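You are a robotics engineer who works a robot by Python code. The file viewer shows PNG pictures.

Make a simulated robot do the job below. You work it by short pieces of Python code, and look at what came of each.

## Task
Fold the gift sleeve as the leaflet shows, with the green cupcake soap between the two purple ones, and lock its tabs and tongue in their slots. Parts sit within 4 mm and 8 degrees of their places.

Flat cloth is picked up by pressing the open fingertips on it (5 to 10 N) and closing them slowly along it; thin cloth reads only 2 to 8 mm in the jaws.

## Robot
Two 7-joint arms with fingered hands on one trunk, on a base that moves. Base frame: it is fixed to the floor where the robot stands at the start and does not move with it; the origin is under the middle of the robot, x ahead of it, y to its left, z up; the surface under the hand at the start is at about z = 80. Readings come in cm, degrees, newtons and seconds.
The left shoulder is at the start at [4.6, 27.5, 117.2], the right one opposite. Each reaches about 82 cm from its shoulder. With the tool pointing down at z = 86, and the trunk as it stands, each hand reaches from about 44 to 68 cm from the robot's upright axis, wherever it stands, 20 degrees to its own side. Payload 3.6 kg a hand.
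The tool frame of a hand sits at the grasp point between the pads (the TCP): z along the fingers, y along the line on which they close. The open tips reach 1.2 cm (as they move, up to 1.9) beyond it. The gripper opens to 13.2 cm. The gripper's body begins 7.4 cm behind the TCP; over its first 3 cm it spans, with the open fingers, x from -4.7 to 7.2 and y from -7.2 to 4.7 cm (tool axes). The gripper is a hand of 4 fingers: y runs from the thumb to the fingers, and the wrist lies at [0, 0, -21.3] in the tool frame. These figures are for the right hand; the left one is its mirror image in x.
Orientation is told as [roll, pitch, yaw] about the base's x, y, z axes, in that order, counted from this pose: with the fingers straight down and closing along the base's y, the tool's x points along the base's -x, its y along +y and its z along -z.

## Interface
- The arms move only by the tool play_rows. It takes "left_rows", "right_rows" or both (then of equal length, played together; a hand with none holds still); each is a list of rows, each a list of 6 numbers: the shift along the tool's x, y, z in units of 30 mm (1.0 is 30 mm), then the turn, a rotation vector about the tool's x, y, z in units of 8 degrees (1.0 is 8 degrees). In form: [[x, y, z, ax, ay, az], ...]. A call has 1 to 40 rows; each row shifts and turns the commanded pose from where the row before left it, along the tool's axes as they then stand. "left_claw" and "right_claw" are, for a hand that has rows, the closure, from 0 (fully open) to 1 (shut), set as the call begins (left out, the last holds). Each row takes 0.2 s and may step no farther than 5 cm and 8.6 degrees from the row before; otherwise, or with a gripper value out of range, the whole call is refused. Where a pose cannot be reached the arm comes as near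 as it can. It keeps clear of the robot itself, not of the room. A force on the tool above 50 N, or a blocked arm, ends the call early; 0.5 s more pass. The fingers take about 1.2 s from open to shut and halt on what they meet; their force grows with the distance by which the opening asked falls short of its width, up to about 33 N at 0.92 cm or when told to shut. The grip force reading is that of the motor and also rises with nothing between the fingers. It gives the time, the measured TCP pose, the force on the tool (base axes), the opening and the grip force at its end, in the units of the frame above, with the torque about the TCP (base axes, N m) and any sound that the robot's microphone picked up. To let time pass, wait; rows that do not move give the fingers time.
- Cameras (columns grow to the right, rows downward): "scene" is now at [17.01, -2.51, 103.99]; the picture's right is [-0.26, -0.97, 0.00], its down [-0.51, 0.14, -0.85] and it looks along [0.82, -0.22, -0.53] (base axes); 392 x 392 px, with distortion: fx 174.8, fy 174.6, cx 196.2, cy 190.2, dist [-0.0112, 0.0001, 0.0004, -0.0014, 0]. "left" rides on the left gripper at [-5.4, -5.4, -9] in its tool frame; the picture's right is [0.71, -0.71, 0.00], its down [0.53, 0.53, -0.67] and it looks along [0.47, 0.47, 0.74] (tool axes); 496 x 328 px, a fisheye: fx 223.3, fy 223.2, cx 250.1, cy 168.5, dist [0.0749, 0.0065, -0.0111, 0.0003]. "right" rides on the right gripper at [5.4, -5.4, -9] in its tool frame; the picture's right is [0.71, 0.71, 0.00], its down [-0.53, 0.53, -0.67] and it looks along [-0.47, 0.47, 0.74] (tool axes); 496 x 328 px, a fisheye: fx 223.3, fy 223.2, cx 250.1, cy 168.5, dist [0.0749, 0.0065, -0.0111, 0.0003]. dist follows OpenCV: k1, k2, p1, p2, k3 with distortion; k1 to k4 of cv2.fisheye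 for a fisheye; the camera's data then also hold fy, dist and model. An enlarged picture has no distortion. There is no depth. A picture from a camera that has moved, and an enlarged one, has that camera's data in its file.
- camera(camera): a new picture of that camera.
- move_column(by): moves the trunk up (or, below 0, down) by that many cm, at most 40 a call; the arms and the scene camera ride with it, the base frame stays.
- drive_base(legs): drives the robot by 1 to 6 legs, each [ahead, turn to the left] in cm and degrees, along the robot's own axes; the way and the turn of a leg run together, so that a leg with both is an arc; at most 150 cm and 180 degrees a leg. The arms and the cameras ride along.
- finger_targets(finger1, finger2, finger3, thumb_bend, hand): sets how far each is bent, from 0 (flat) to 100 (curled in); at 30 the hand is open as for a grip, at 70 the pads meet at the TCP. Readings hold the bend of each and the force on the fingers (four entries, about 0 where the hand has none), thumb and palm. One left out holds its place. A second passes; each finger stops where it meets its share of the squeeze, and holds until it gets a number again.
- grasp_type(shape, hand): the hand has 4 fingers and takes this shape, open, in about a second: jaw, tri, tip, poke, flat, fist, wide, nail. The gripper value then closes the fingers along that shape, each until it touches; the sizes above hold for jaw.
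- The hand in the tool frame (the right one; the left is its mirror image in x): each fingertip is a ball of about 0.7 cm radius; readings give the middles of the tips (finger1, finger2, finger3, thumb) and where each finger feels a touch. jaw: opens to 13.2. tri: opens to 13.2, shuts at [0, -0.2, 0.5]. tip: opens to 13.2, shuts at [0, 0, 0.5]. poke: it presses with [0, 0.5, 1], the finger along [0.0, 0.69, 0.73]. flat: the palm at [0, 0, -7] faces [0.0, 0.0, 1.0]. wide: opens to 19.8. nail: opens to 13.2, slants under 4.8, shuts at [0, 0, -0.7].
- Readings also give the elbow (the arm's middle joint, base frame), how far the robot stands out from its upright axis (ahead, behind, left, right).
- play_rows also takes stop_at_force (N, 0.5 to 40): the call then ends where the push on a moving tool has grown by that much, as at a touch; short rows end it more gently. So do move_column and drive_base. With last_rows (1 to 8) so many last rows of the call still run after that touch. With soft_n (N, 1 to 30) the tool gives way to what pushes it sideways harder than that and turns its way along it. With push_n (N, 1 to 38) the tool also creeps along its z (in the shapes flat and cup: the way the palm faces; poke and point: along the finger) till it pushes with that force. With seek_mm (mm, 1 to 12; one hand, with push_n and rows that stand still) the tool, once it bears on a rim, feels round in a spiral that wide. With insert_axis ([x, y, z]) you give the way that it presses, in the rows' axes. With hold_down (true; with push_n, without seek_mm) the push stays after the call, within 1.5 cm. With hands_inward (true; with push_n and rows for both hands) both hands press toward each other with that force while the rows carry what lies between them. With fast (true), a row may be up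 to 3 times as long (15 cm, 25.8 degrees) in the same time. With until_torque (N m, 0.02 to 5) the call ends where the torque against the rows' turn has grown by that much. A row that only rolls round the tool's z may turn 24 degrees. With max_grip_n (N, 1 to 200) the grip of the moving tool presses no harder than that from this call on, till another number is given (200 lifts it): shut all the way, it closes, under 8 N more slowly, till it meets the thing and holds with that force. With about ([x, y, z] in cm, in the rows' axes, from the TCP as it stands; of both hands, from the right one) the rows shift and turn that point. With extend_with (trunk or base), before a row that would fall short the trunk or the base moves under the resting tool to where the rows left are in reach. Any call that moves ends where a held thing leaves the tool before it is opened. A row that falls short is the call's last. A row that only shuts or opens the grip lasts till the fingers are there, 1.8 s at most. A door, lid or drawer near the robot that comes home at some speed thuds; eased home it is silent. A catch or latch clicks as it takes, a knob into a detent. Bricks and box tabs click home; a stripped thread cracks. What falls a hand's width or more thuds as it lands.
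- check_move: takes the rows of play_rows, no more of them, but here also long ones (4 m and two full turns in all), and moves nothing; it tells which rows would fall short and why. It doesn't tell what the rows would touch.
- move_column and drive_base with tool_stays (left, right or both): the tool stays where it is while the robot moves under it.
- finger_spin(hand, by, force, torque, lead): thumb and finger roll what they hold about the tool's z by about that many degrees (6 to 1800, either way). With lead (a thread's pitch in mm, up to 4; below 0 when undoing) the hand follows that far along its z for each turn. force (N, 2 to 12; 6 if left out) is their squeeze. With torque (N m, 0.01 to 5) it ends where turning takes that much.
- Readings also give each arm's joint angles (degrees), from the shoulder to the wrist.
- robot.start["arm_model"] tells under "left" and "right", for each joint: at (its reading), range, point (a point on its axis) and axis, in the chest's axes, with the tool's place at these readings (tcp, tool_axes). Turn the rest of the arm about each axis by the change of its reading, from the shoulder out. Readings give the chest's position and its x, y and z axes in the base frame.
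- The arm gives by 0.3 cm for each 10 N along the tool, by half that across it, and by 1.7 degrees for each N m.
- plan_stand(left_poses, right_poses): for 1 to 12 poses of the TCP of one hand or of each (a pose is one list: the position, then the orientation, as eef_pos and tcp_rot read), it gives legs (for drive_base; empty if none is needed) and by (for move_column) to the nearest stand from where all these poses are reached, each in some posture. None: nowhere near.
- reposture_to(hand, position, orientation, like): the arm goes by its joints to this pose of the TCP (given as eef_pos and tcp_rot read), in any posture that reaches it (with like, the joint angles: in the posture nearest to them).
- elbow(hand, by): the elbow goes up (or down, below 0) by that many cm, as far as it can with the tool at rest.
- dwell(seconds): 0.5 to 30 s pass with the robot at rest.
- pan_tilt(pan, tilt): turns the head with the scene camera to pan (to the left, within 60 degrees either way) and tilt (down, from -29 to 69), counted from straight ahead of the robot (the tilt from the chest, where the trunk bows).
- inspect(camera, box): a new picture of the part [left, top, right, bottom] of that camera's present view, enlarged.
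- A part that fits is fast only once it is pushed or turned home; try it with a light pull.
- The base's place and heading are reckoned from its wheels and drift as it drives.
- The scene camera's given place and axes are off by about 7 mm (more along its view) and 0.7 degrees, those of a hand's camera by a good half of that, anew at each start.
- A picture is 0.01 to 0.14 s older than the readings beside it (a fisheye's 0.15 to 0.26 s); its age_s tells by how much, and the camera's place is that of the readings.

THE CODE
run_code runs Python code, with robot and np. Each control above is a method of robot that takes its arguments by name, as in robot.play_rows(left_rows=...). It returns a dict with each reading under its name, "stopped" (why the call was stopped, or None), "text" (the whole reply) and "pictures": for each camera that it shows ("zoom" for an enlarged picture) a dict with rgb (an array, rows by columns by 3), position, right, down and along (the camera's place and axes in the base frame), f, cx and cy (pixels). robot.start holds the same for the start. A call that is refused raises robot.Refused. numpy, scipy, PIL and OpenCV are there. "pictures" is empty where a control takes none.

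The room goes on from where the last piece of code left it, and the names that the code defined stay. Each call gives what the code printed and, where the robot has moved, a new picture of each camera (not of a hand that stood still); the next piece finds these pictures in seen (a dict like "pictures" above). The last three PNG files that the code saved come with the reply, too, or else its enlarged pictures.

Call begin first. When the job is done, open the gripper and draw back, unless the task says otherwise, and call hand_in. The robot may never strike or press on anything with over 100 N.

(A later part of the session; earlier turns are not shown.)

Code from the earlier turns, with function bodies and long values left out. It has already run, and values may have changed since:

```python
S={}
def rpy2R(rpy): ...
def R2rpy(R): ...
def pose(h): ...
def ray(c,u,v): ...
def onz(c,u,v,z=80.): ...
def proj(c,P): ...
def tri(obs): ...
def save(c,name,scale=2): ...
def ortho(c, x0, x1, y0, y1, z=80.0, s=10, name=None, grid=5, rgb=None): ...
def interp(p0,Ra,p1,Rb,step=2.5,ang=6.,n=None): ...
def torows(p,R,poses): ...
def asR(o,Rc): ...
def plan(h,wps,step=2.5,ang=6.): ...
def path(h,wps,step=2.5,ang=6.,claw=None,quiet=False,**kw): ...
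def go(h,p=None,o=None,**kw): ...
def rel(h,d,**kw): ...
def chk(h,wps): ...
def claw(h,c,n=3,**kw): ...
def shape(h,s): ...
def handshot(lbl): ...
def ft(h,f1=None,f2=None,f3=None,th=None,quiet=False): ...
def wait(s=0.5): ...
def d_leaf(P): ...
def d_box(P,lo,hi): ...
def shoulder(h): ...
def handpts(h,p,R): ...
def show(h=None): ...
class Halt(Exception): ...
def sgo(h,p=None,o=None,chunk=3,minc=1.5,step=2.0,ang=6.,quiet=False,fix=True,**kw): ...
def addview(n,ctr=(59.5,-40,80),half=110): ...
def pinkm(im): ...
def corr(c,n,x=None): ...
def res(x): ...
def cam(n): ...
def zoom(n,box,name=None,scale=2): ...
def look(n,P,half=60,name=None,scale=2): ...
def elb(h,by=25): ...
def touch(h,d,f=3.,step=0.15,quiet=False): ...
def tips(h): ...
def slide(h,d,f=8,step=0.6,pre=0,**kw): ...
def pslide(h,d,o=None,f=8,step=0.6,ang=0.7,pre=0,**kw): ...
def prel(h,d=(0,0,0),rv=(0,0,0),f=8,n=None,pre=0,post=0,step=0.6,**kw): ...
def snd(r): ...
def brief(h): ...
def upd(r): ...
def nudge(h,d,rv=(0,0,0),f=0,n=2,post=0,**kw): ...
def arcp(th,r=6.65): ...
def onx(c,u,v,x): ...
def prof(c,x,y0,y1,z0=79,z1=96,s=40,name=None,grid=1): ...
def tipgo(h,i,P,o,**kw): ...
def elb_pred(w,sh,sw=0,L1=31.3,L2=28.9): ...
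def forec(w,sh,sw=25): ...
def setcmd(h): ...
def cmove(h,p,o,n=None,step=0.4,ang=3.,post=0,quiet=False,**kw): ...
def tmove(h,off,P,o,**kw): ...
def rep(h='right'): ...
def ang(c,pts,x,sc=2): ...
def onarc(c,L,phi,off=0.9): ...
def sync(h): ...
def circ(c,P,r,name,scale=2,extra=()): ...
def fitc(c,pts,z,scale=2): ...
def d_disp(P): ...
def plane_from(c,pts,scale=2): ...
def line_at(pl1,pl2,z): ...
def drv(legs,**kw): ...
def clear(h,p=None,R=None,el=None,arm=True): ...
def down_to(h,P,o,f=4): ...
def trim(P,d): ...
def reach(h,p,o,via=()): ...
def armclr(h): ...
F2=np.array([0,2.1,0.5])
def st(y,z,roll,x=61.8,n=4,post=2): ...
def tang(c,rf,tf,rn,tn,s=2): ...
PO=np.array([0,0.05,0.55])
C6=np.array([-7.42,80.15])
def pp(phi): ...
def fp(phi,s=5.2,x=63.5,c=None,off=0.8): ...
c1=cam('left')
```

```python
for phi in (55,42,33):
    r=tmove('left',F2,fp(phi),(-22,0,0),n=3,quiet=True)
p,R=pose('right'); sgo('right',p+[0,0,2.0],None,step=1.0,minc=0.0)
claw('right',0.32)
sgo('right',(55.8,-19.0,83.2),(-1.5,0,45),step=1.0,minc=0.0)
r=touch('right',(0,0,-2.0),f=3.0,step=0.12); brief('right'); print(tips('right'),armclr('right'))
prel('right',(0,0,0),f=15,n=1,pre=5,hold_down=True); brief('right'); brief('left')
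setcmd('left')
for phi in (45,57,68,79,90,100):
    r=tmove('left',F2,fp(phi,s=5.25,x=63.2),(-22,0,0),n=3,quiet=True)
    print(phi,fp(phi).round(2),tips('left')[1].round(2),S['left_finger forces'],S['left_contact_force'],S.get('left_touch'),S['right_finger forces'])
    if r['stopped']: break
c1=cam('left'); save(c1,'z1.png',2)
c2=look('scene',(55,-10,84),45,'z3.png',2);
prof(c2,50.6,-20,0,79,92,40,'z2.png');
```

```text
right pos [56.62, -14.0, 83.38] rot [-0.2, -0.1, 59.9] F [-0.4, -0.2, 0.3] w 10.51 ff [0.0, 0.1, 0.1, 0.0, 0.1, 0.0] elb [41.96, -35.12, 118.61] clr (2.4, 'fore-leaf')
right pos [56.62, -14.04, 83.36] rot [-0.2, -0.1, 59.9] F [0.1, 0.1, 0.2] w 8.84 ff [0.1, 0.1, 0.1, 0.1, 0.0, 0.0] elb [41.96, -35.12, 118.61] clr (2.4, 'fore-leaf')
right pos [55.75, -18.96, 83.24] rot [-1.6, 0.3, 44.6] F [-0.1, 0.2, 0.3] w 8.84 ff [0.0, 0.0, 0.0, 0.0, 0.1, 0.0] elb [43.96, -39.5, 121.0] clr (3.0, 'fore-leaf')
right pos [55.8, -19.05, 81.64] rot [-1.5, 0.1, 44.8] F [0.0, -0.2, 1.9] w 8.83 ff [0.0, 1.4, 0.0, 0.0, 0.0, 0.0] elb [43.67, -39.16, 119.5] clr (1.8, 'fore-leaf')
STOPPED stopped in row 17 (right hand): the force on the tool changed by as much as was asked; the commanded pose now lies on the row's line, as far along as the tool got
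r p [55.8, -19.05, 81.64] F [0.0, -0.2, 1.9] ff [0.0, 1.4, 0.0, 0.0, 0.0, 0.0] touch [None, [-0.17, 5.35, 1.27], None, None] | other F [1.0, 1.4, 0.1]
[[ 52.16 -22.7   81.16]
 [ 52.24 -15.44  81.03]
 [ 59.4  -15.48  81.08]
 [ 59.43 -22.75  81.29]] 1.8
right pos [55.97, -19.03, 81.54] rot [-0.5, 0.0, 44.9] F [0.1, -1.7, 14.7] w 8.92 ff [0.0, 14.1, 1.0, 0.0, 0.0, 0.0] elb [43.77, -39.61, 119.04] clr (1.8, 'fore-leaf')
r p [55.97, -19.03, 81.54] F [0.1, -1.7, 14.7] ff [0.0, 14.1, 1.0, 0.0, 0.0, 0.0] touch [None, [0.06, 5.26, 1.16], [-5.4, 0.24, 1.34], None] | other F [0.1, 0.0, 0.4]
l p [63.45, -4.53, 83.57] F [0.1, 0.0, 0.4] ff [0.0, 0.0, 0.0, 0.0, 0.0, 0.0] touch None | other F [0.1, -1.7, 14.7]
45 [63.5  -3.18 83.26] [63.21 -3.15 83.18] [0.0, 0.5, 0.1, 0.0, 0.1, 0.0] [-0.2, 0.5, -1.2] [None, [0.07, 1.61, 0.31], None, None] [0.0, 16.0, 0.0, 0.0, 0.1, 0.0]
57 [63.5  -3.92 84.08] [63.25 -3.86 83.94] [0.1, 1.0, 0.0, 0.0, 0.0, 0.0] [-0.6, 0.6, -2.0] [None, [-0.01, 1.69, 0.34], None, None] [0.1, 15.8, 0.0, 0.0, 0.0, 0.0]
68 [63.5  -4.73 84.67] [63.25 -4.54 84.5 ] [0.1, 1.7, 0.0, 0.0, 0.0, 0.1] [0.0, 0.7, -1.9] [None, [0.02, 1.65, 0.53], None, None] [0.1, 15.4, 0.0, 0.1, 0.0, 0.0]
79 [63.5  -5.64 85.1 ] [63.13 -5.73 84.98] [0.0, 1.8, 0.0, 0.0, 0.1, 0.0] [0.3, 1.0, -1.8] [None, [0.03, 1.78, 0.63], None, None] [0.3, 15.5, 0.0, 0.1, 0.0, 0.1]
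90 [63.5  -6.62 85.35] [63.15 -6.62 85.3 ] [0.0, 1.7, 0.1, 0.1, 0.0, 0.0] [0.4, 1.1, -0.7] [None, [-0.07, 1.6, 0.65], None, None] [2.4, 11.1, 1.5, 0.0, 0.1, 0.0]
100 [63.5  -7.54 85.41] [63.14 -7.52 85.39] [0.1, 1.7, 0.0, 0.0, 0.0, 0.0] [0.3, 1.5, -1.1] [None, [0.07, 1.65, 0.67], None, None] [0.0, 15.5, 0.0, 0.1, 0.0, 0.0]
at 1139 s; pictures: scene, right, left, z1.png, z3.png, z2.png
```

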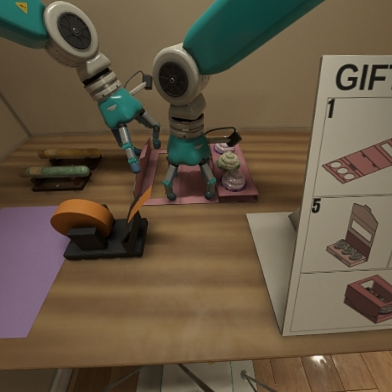

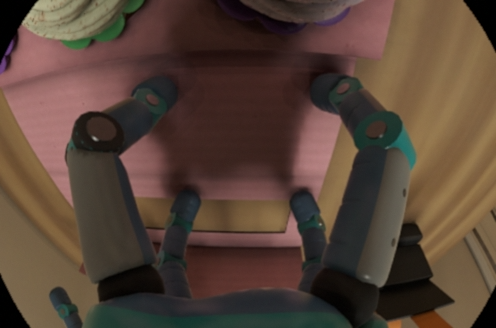

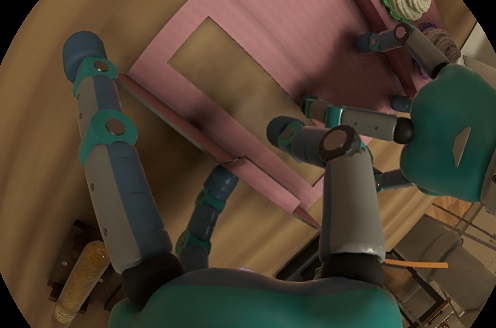

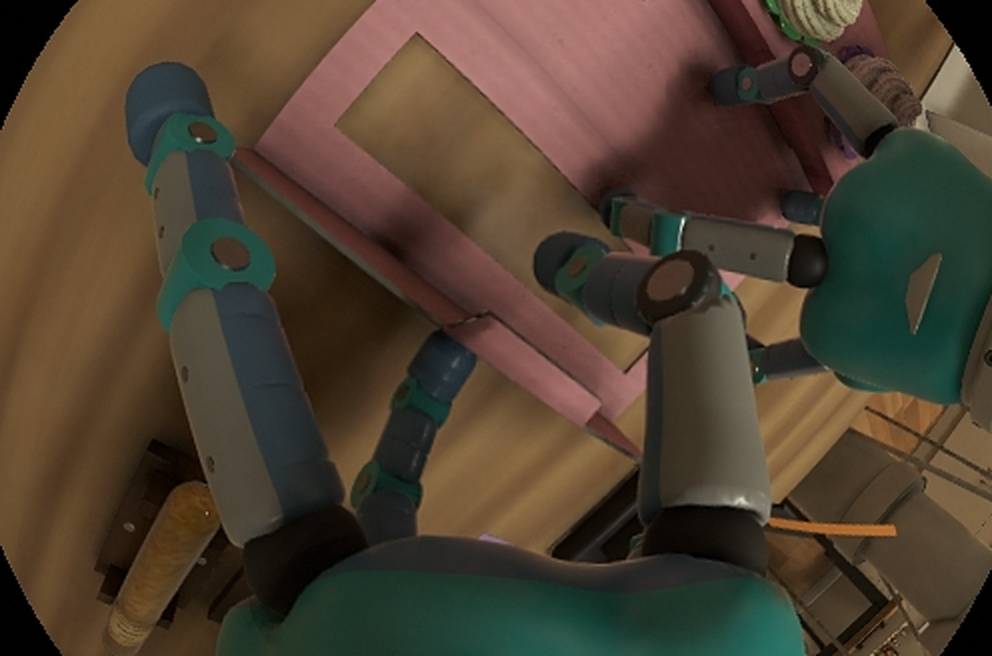

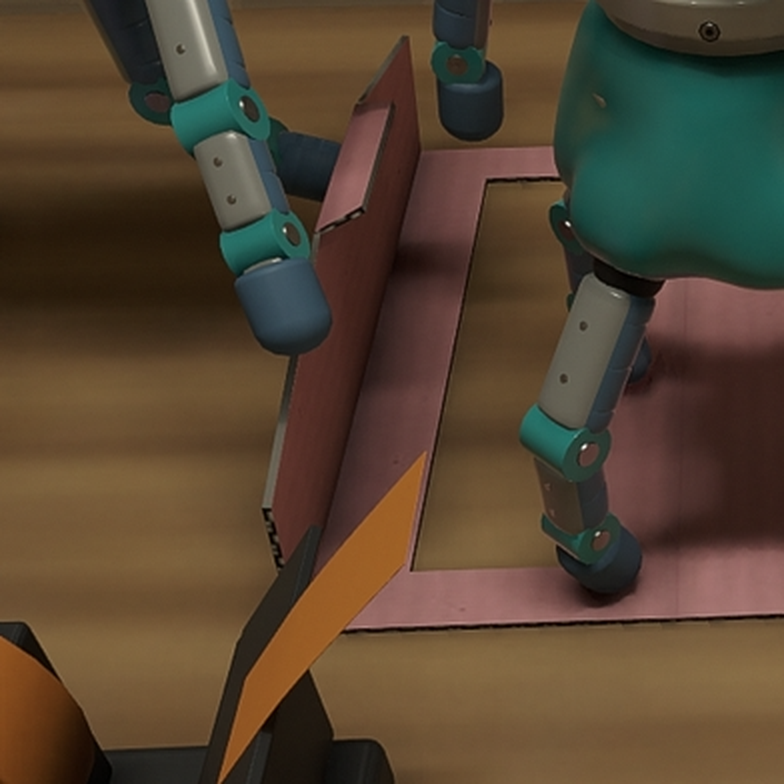

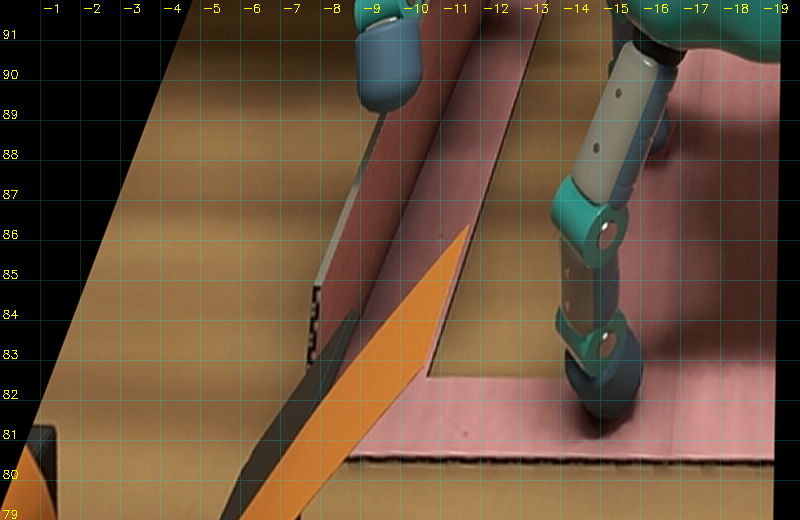

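```python
for phi in (110,120,130):
    r=tmove('left',F2,fp(phi,s=5.25,x=63.2),(-22,0,0),n=3,quiet=True)
    print(phi,fp(phi).round(2),tips('left')[1].round(2),S['left_finger forces'],S['left_contact_force'],S.get('left_touch'),S['right_finger forces'])
    if r['stopped']: break
c1=cam('left'); save(c1,'z1.png',2)
c2=look('scene',(55,-10,84),45,'z3.png',2);
prof(c2,50.6,-20,0,79,92,40,'z2.png');
```

```text
110 [63.5  -8.45 85.31] [63.02 -8.57 85.23] [0.0, 1.7, 0.0, 0.0, 0.0, 0.1] [0.3, 2.1, -0.2] [None, [0.1, 1.83, 1.05], None, None] [0.0, 15.6, 0.0, 0.0, 0.1, 0.1]
120 [63.5  -9.33 85.05] [63.17 -9.49 85.03] [0.1, 1.9, 0.1, 0.1, 0.0, 0.0] [-0.3, 2.2, 1.3] [None, [0.25, 1.97, 1.23], None, None] [0.7, 13.2, 0.5, 0.1, 0.1, 0.0]
130 [ 63.5  -10.15  84.65] [ 63.17 -10.18  84.83] [0.0, 2.2, 0.1, 0.0, 0.1, 0.1] [-0.1, 1.9, 0.5] [None, [0.23, 2.07, 1.25], None, None] [0.0, 15.6, 0.0, 0.1, 0.0, 0.0]
at 1141 s; pictures: scene, left, z1.png, z3.png, z2.png
```

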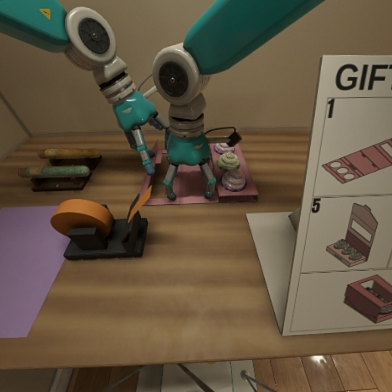

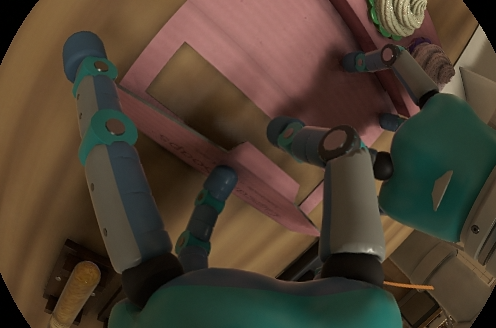

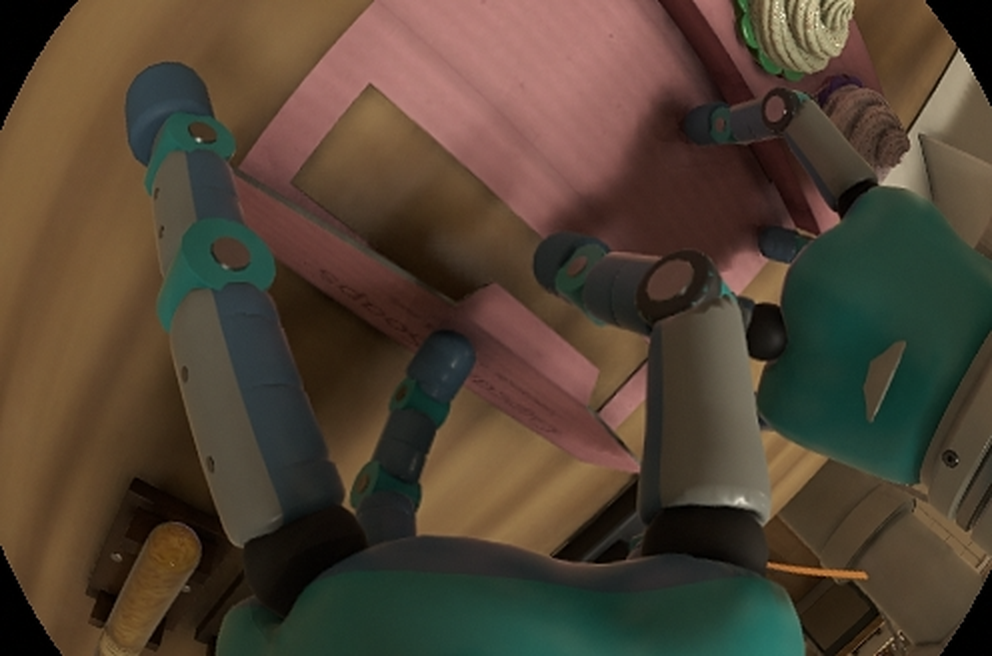

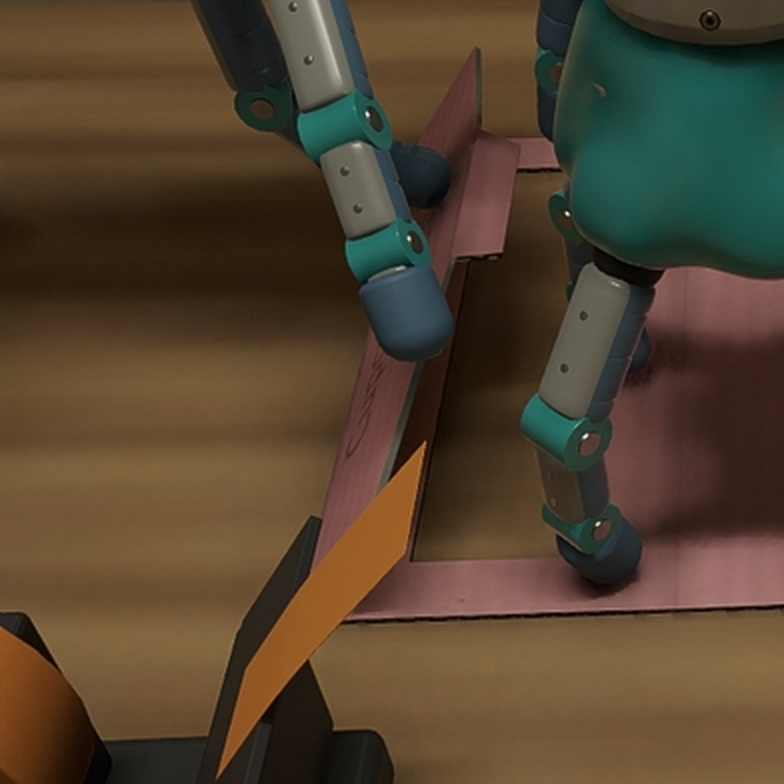

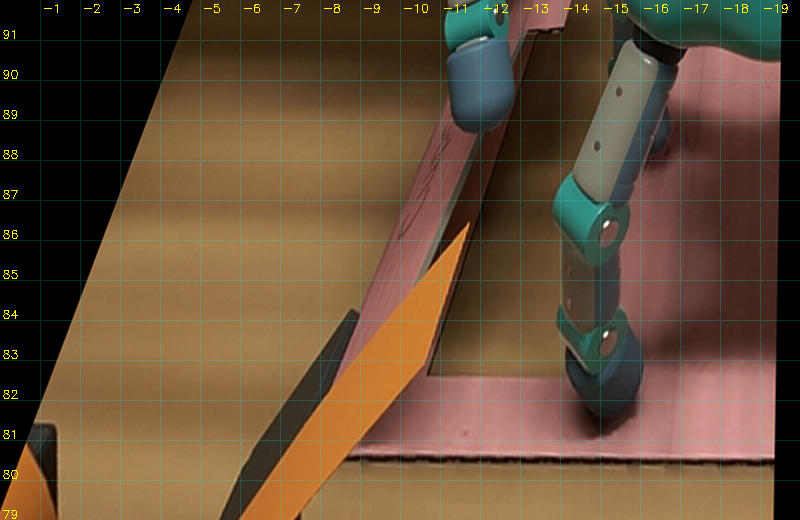

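```python
for uv,x in (((457,303),64.07),((595,411),58.1),((495,283),63.62),((598,371),58.55)):
    q=onx(c1,uv[0]/2,uv[1]/2,x); d=q[1:]-C6; print(q.round(2),np.hypot(*d).round(2),np.degrees(np.arctan2(d[1],d[0])).round(1))
for phi in (115,100,85,72):
    r=tmove('left',F2,fp(phi,s=5.25,x=63.2),(-22,0,0),n=3,quiet=True)
wait(0.5)
c1=look('left',(61,-8,85),90,'z1.png',2)
c2=look('scene',(55,-10,84),45,'z3.png',2);
prof(c2,50.6,-20,0,79,92,40,'z2.png');
```

```text
[ 64.07 -11.32  84.93] 6.17 129.2
[ 58.1  -11.37  85.76] 6.86 125.1
[ 63.62 -12.48  85.03] 7.03 136.0
[ 58.55 -12.41  84.96] 6.93 136.1
at 1146 s; pictures: scene, left, z1.png, z3.png, z2.png
```

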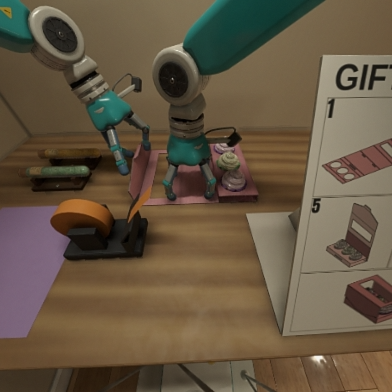

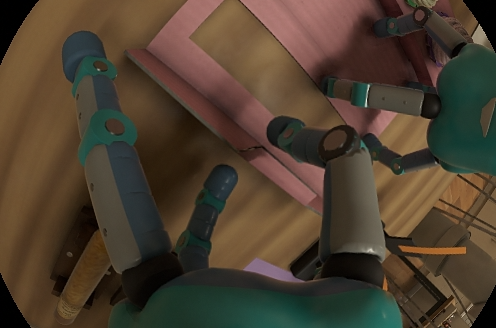

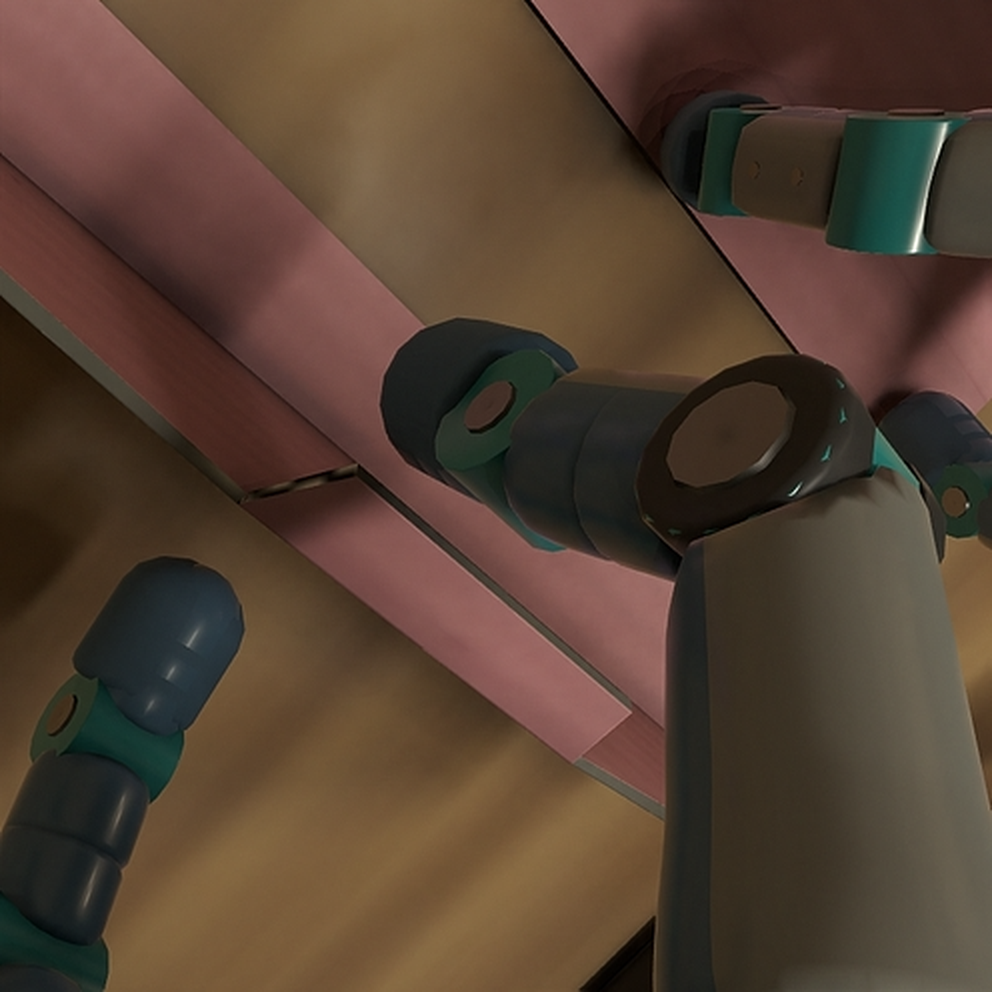

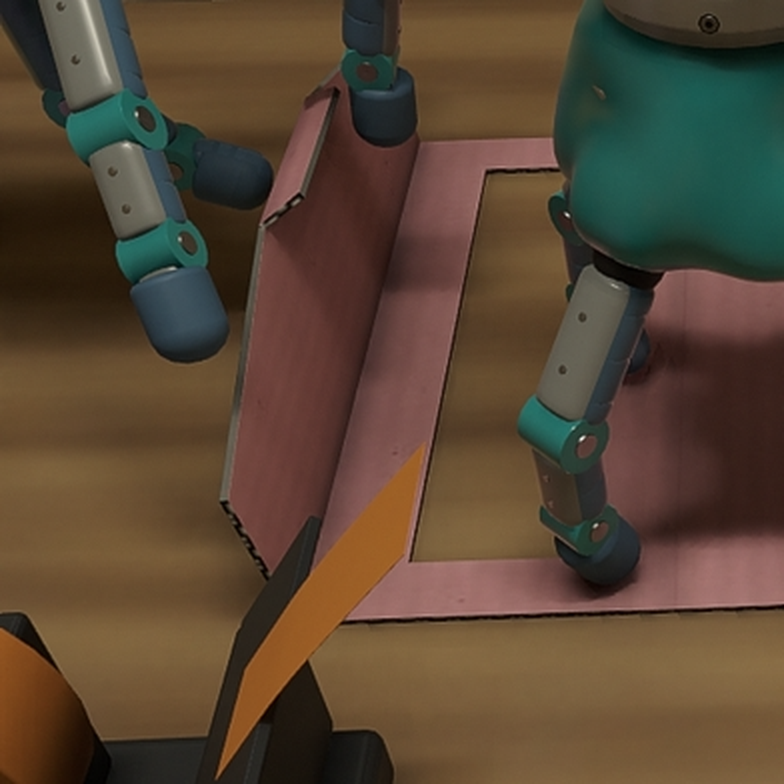

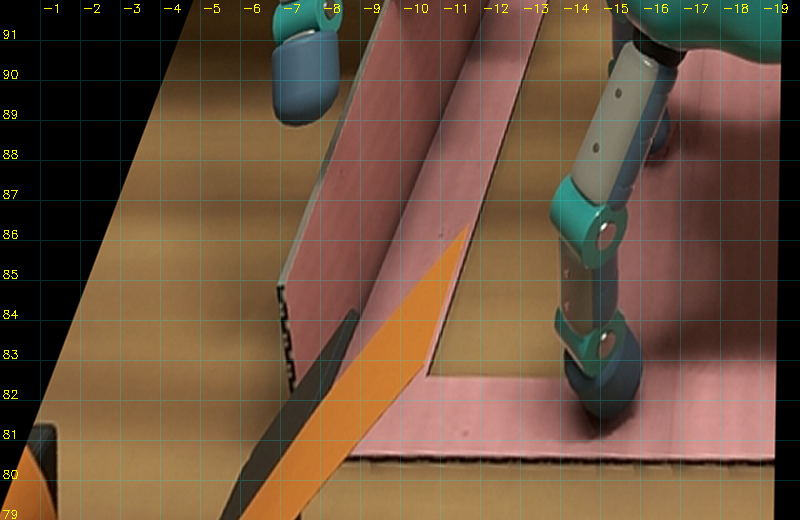

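```python
def ta2(c,pts,s=2):
    Q=[onx(c,u/s,v/s,x) for (u,v),x in zip(pts,(64.07,63.62,58.1,58.55))]
    for a,b in((Q[0],Q[1]),(Q[2],Q[3])):
        d=b-a; f=a[1:]-C6; print(a.round(2),b.round(2),'len',np.hypot(d[1],d[2]).round(2),'tongue',np.degrees(np.arctan2(d[2],d[1])).round(1)%360,'flap',np.degrees(np.arctan2(f[1],f[0])).round(1),np.hypot(*f).round(2))
ta2(c1,[(245,503),(357,475),(576,762),(631,713)])
ta2(c2,[(305,103),(335,88),(265,221),(303,193)])
print(tri([(c1,245/2,503/2),(c2,305/2,103/2)]),tri([(c1,357/2,475/2),(c2,335/2,88/2)]))
print(tri([(c1,576/2,762/2),(c2,265/2,221/2)]),tri([(c1,631/2,713/2),(c2,303/2,193/2)]))
```

```text
[64.07 -6.59 86.52] [63.62 -7.64 87.22] len 1.26 tongue 146.4 flap 82.6 6.43
[58.1  -6.58 86.63] [58.55 -7.58 87.18] len 1.14 tongue 151.2 flap 82.6 6.53
[64.07 -6.82 86.72] [63.62 -7.87 87.42] len 1.26 tongue 146.5 flap 84.8 6.6
[58.1  -6.99 87.02] [58.55 -7.95 87.5 ] len 1.07 tongue 153.6 flap 86.4 6.88
(array([64.16, -6.7 , 86.68]), [0.09, 0.09]) (array([63.72, -7.74, 87.36]), [0.1, 0.1])
(array([58.38, -6.75, 86.85]), [0.14, 0.14]) (array([58.78, -7.73, 87.36]), [0.14, 0.14])
at 1146 s; pictures: none, as the robot has not moved
```

```python
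TH=np.array([0,-2.1,0.5])
def thp(phi,s,x=62.3,off=0.82):
    a=np.radians(phi); q=C6+s*np.array([np.cos(a),np.sin(a)])+off*np.array([-np.sin(a),np.cos(a)]); return np.array([x,q[0],q[1]])
setcmd('left')
tmove('left',TH,(62.6,-9.3,85.8),(-12,0,0),n=5,quiet=True)
tmove('left',TH,thp(84,3.8),(-5,0,0),n=5); print(tips('left'))
for phi,s,ro in ((72,3.8,-5),(60,3.8,-5),(48,3.8,-5),(36,3.8,-5),(24,3.7,-5),(12,3.5,-3),(3,3.3,-1)):
    r=tmove('left',TH,thp(phi,s),(ro,0,0),n=3,quiet=True)
    print(phi,thp(phi,s).round(2),tips('left')[3].round(2),S['left_finger forces'],S['left_contact_force'],S['right_contact_force'])
    if r['stopped']: break
wait(0.5); print(tips('left'))
c1=look('left',(62,-1.2,81),60,'z1.png',2)
c2=look('scene',(57,-5,83),40,'z3.png',2);
```

```text
l p [62.29, -5.63, 84.23] F [0.0, 0.1, 0.4] ff [0.1, 0.0, 0.1, 0.1, 0.0, 0.1] touch None | other F [1.4, -1.3, 14.4]
[[71.72 -5.68 85.06]
 [62.31 -3.59 83.39]
 [52.67 -5.51 85.15]
 [62.28 -7.79 83.81]]
72 [62.3  -7.03 84.02] [62.53 -7.07 83.88] [0.0, 0.1, 0.0, 0.0, 0.4, 0.1] [-0.4, -0.2, 0.4] [1.3, -1.1, 14.4]
60 [62.3  -6.23 83.85] [62.33 -6.32 83.81] [0.0, 0.1, 0.0, 0.0, 0.8, 0.1] [-0.8, -0.6, -0.5] [0.6, -2.2, 14.7]
48 [62.3  -5.49 83.52] [62.38 -5.56 83.52] [0.2, 0.1, 0.0, 0.1, 1.0, 0.0] [0.3, -0.9, 0.6] [1.0, -1.0, 14.8]
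36 [62.3  -4.83 83.05] [62.35 -4.86 83.06] [0.0, 0.0, 0.1, 0.1, 0.9, 0.0] [0.3, -1.2, 0.3] [1.7, -2.2, 14.7]
24 [62.3  -4.37 82.4 ] [62.36 -4.31 82.48] [0.0, 0.0, 0.1, 0.0, 1.0, 0.0] [-0.2, -0.9, 0.2] [0.7, -1.8, 15.6]
12 [62.3  -4.17 81.68] [62.33 -4.07 81.87] [0.1, 0.1, 0.0, 0.0, 0.8, 0.1] [0.2, 0.3, 1.1] [0.6, -1.9, 14.3]
3 [62.3  -4.17 81.14] [62.34 -4.06 81.31] [0.0, 0.1, 0.0, 0.0, 1.2, 0.0] [-0.1, -0.3, 0.4] [0.8, -1.2, 15.7]
[[71.77 -2.09 82.57]
 [62.37  0.12 81.02]
 [52.72 -1.89 82.64]
 [62.34 -4.08 81.3 ]]
at 1157 s; pictures: scene, left, z1.png, z3.png
```

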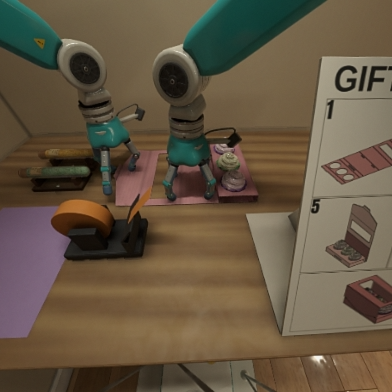

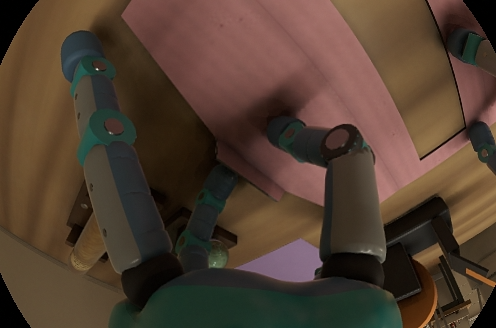

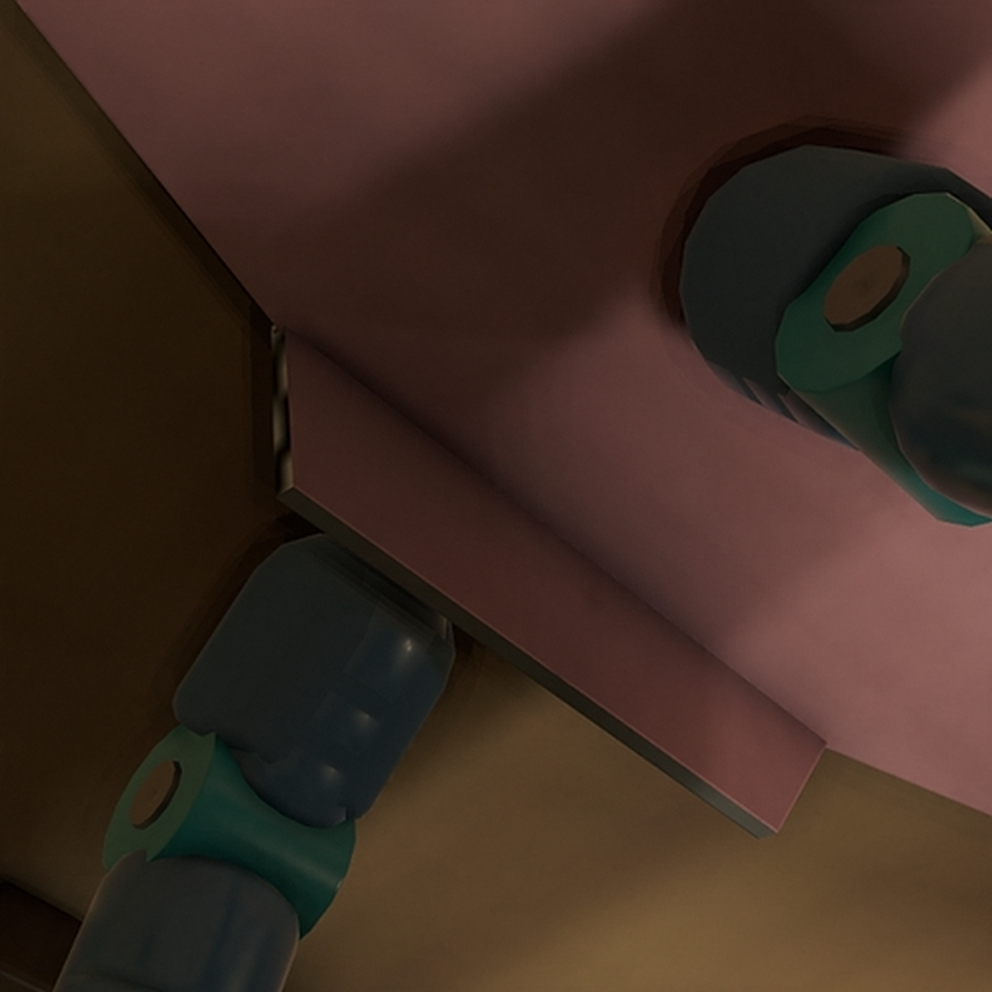

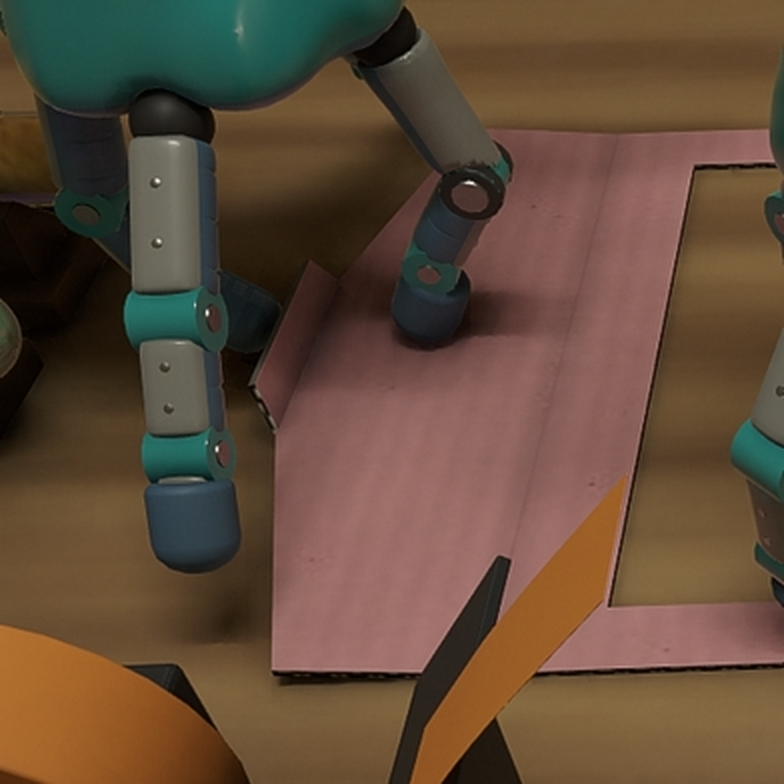

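```python
st(-0.25,80.9,1,x=62.0)
st(-0.6,81.1,4,x=62.0)
st(-0.95,81.1,4,x=62.0)
st(-1.3,81.2,4.5,x=62.0)
st(-1.55,81.25,5,x=62.0)
c1=look('left',(62,-1.5,81),60,'z1.png',2)
```

```text
roll 1 f2 [62.05 -0.12 80.93] th [62.01 -4.22 81.01] ff [0.0, 0.1, 0.0, 0.1, 2.4, 0.0] F [-0.6, 0.0, 2.7] touch [None, None, None, [0.07, -2.09, 1.17]] | R [1.2, -2.4, 14.0]
roll 4 f2 [62.05 -0.33 81.28] th [62.01 -4.61 81.09] ff [0.1, 0.4, 0.1, 0.0, 4.3, 0.1] F [-0.3, 1.8, 4.3] touch [None, [0.01, 1.62, 0.52], None, [0.01, -2.19, 1.3]] | R [1.2, -2.2, 14.6]
roll 4 f2 [62.2  -0.61 81.26] th [62.18 -4.98 81.07] ff [0.0, 0.5, 0.0, 0.0, 1.6, 0.0] F [0.3, 1.7, 1.1] touch [None, [-0.03, 1.69, 0.62], None, [0.05, -2.03, 1.13]] | R [1.3, -1.9, 15.6]
roll 4.5 f2 [62.11 -1.   81.32] th [62.09 -5.36 81.  ] ff [0.0, 1.6, 0.0, 0.0, 2.8, 0.0] F [0.4, 2.7, 2.5] touch [None, [-0.03, 1.7, 0.68], None, [0.01, -2.38, 1.17]] | R [0.8, -1.6, 14.0]
roll 5 f2 [62.01 -1.19 81.34] th [61.99 -5.46 81.01] ff [0.0, 2.2, 0.1, 0.0, 2.2, 0.1] F [-0.4, 3.2, 1.9] touch [None, [-0.06, 1.7, 0.73], None, [0.04, -2.33, 1.3]] | R [1.2, -1.4, 15.0]
at 1164 s; pictures: scene, left, z1.png
```

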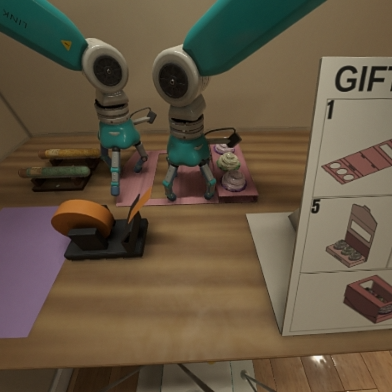

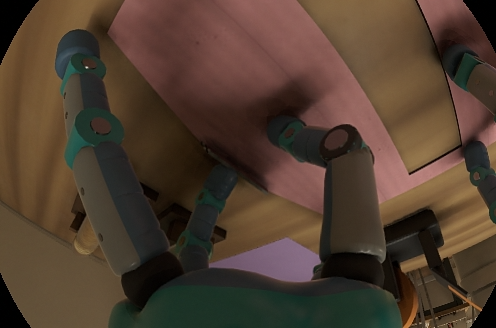

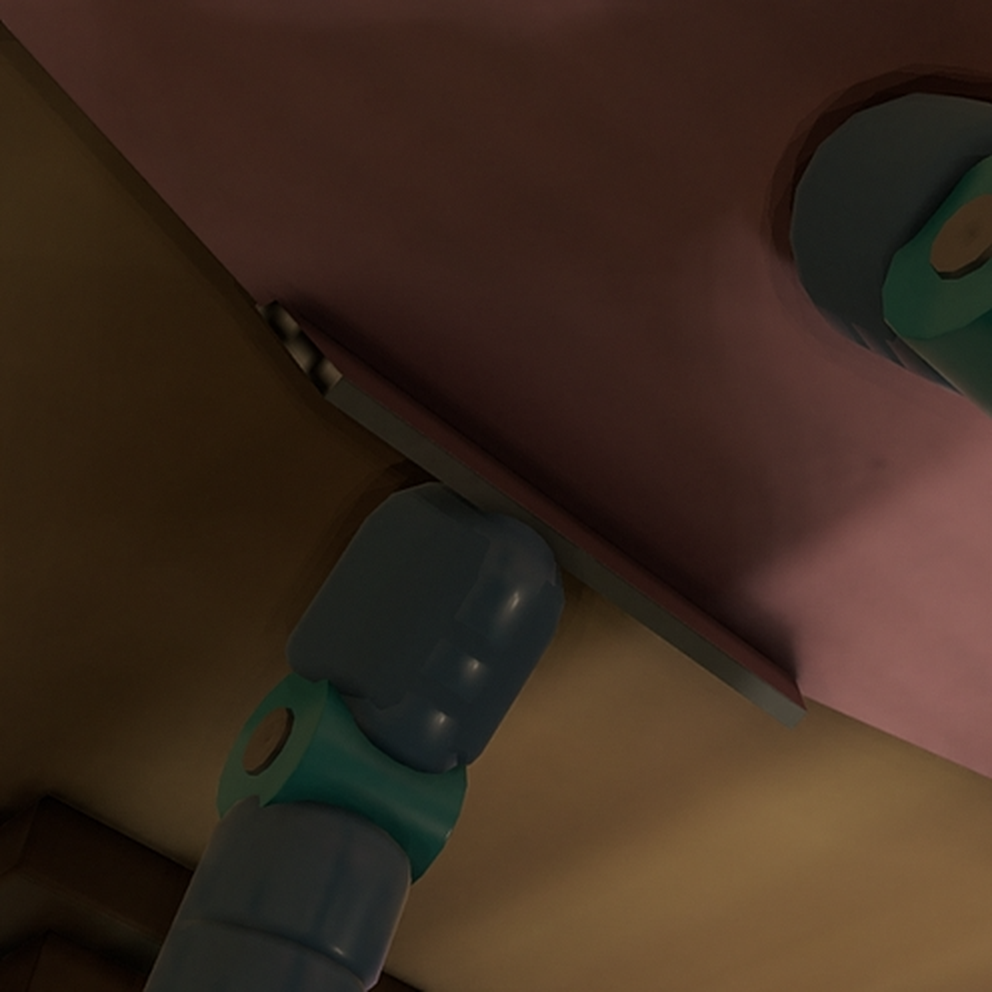

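```python
tang(c1,(275,300),(343,375),(796,682),(807,712))
st(-1.68,81.28,5.3,x=62.0)
c1=look('left',(62,-1.5,81),60,'z2.png',2)
st(-0.8,81.35,4,x=62.0)
st(0.4,81.5,2,x=62.0)
st(0.6,82.8,-8,x=62.0); wait(0.5)
c1b=look('left',(62,-1.2,82),60,'z1.png',2)
c2=look('scene',(57,-5,83),40,'z3.png',2);
```

```text
[64.07 -0.6  79.61] [63.62 -1.33 80.77] len 1.38 ang 122.3
[58.1  -0.97 80.13] [58.55 -1.54 81.07] len 1.11 ang 120.9
roll 5.3 f2 [62.   -1.49 81.65] th [62.   -5.64 81.09] ff [0.0, 2.0, 0.1, 0.0, 1.9, 0.1] F [-0.2, 2.8, 2.0] touch [None, [-0.01, 1.63, 0.8], None, [-0.01, -2.32, 1.3]] | R [0.6, -1.7, 14.5]
roll 4 f2 [61.99 -0.68 81.57] th [62.01 -4.88 81.21] ff [0.1, 0.3, 0.1, 0.0, 0.0, 0.0] F [0.1, 0.4, 0.5] touch [None, [0.0, 1.39, 0.62], None, None] | R [1.6, -2.8, 15.2]
roll 2 f2 [62.12  0.57 81.43] th [62.13 -3.59 81.33] ff [0.1, 0.0, 0.0, 0.0, 0.1, 0.0] F [0.0, -0.3, -0.3] touch None | R [1.4, -2.2, 15.2]
roll -8 f2 [62.09  0.76 82.9 ] th [62.1  -3.35 83.51] ff [0.1, 0.1, 0.0, 0.0, 0.1, 0.0] F [0.1, 0.5, 0.5] touch None | R [1.0, -1.2, 14.4]
at 1170 s; pictures: scene, left, z2.png, z1.png, z3.png
```

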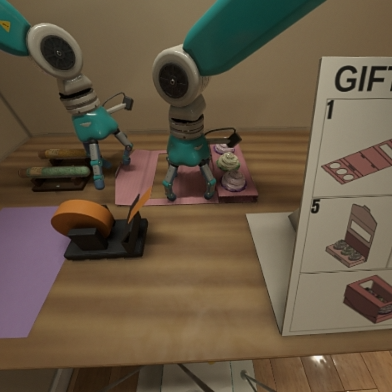

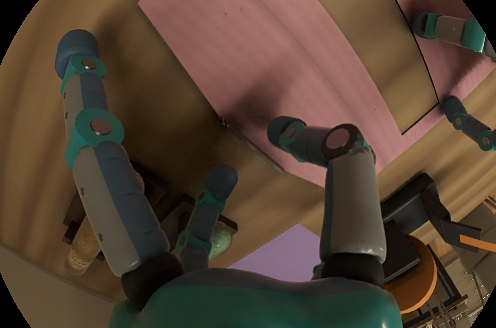

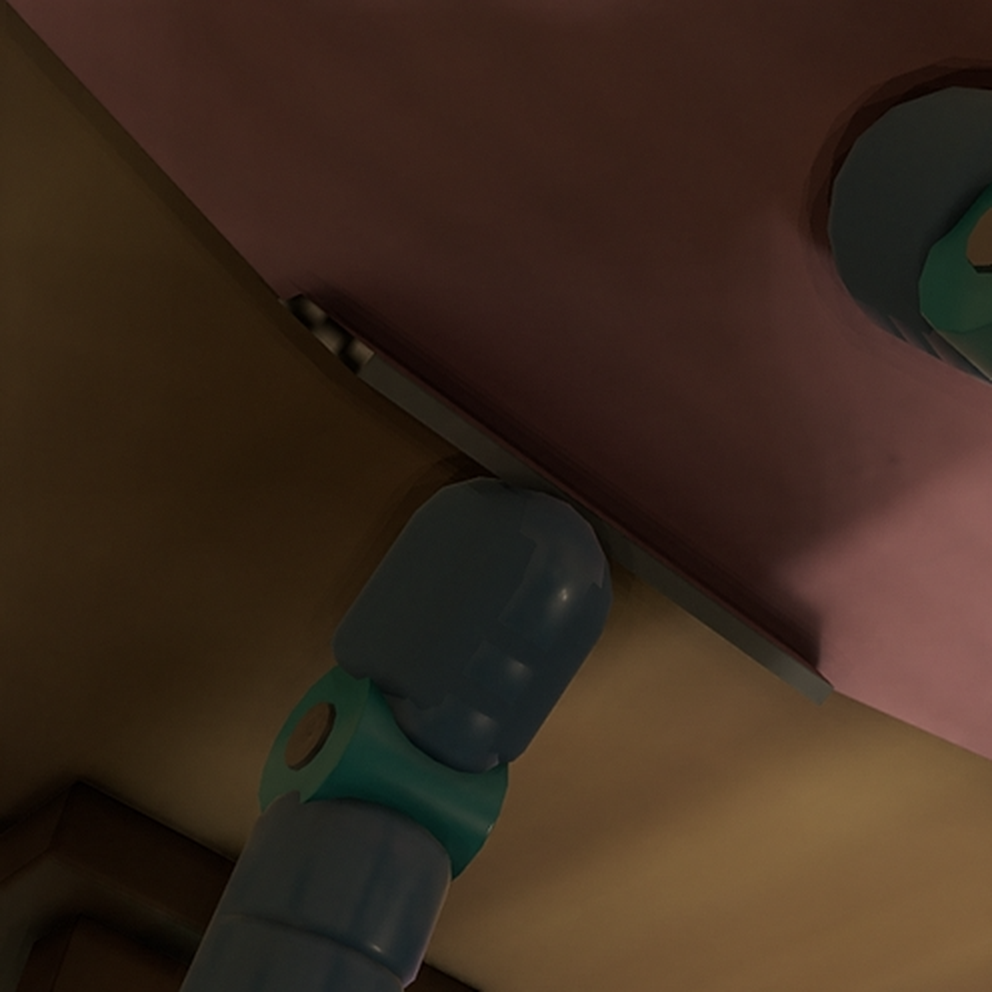

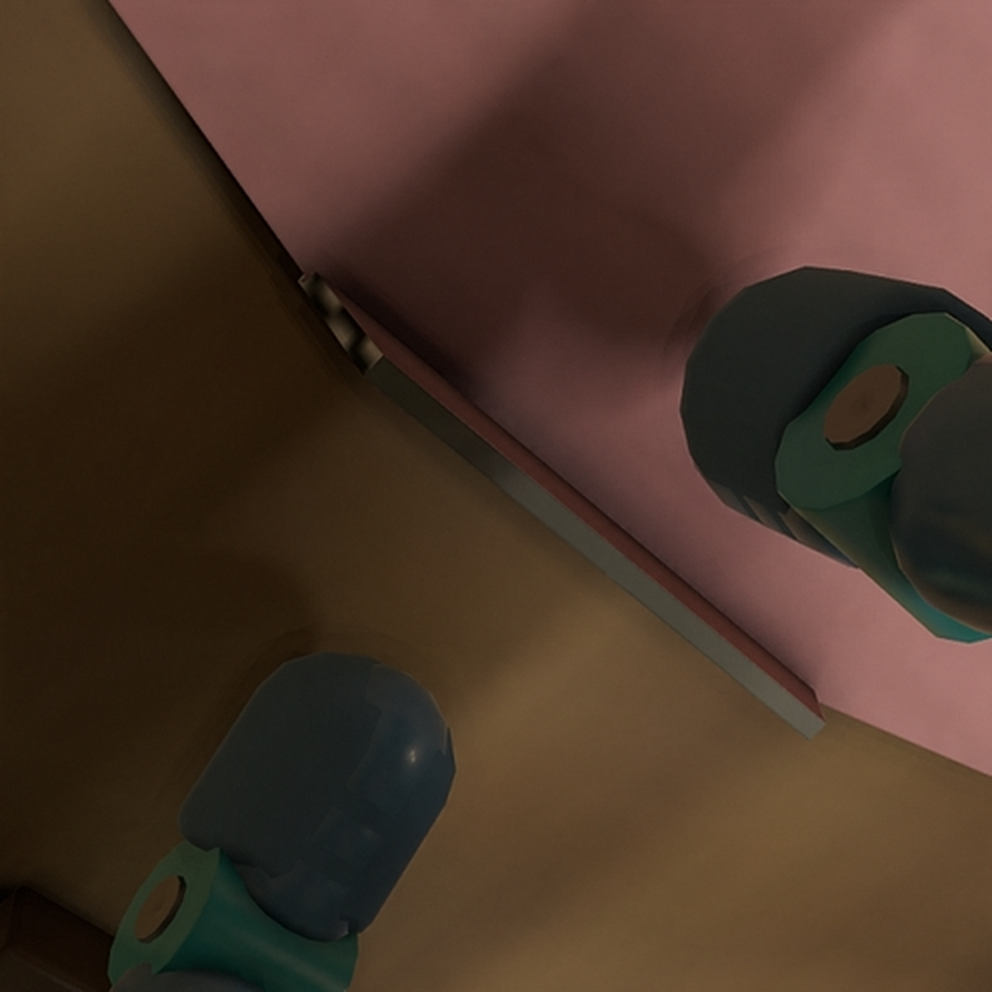

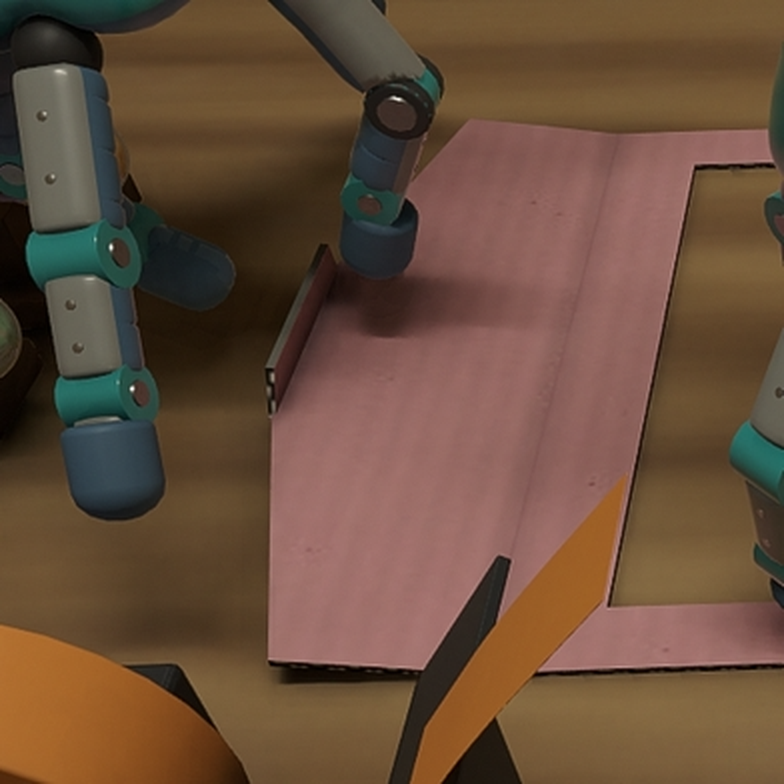

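```python
ta2(c1b,[(315,272),(383,355),(815,693),(826,721)])
setcmd('left')
tmove('left',F2,(62.8,0.4,81.6),(-22,0,0),n=6,quiet=True)
for y,z in ((0.1,80.75),(-0.6,80.72),(-1.1,80.85),(-1.6,81.2),(-2.1,81.6)):
    st(y,z,-22,x=62.8,n=3,post=0)
c2=look('scene',(59,-3,82),30,'z3.png',2);
c1=look('left',(62,-1.5,82),60,'z1.png',2)
```

```text
[64.07 -1.25 80.5 ] [63.62 -1.56 81.93] len 1.46 tongue 102.1 flap 3.3 6.18
[58.1  -1.37 81.05] [58.55 -1.59 82.11] len 1.09 tongue 101.7 flap 8.4 6.12
roll -22 f2 [62.7  -0.14 80.84] th [62.68 -3.91 82.38] ff [0.0, 1.0, 0.0, 0.0, 0.0, 0.0] F [0.0, 0.2, 1.0] touch [None, [-0.1, 1.99, 1.28], None, None] | R [0.7, -1.1, 15.3]
roll -22 f2 [62.85 -0.62 80.85] th [62.83 -4.39 82.39] ff [0.0, 1.0, 0.0, 0.0, 0.0, 0.0] F [-0.4, 0.7, 1.5] touch [None, [-0.06, 2.01, 1.35], None, None] | R [1.3, -1.1, 15.2]
roll -22 f2 [62.71 -1.18 80.74] th [62.76 -5.14 82.32] ff [0.1, 0.2, 0.1, 0.1, 0.0, 0.0] F [0.5, 0.1, -0.3] touch None | R [0.5, -1.4, 15.4]
roll -22 f2 [62.87 -1.71 81.1 ] th [62.85 -5.64 82.65] ff [0.0, 0.3, 0.0, 0.0, 0.0, 0.0] F [-0.6, 0.3, 0.5] touch None | R [1.4, -1.9, 14.7]
roll -22 f2 [62.78 -2.13 81.54] th [62.75 -6.06 83.09] ff [0.0, 0.3, 0.0, 0.0, 0.0, 0.0] F [-0.5, 0.5, -0.3] touch [None, [-0.01, 1.86, -0.23], None, None] | R [0.9, -0.9, 14.0]
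at 1177 s; pictures: scene, left, z3.png, z1.png
```

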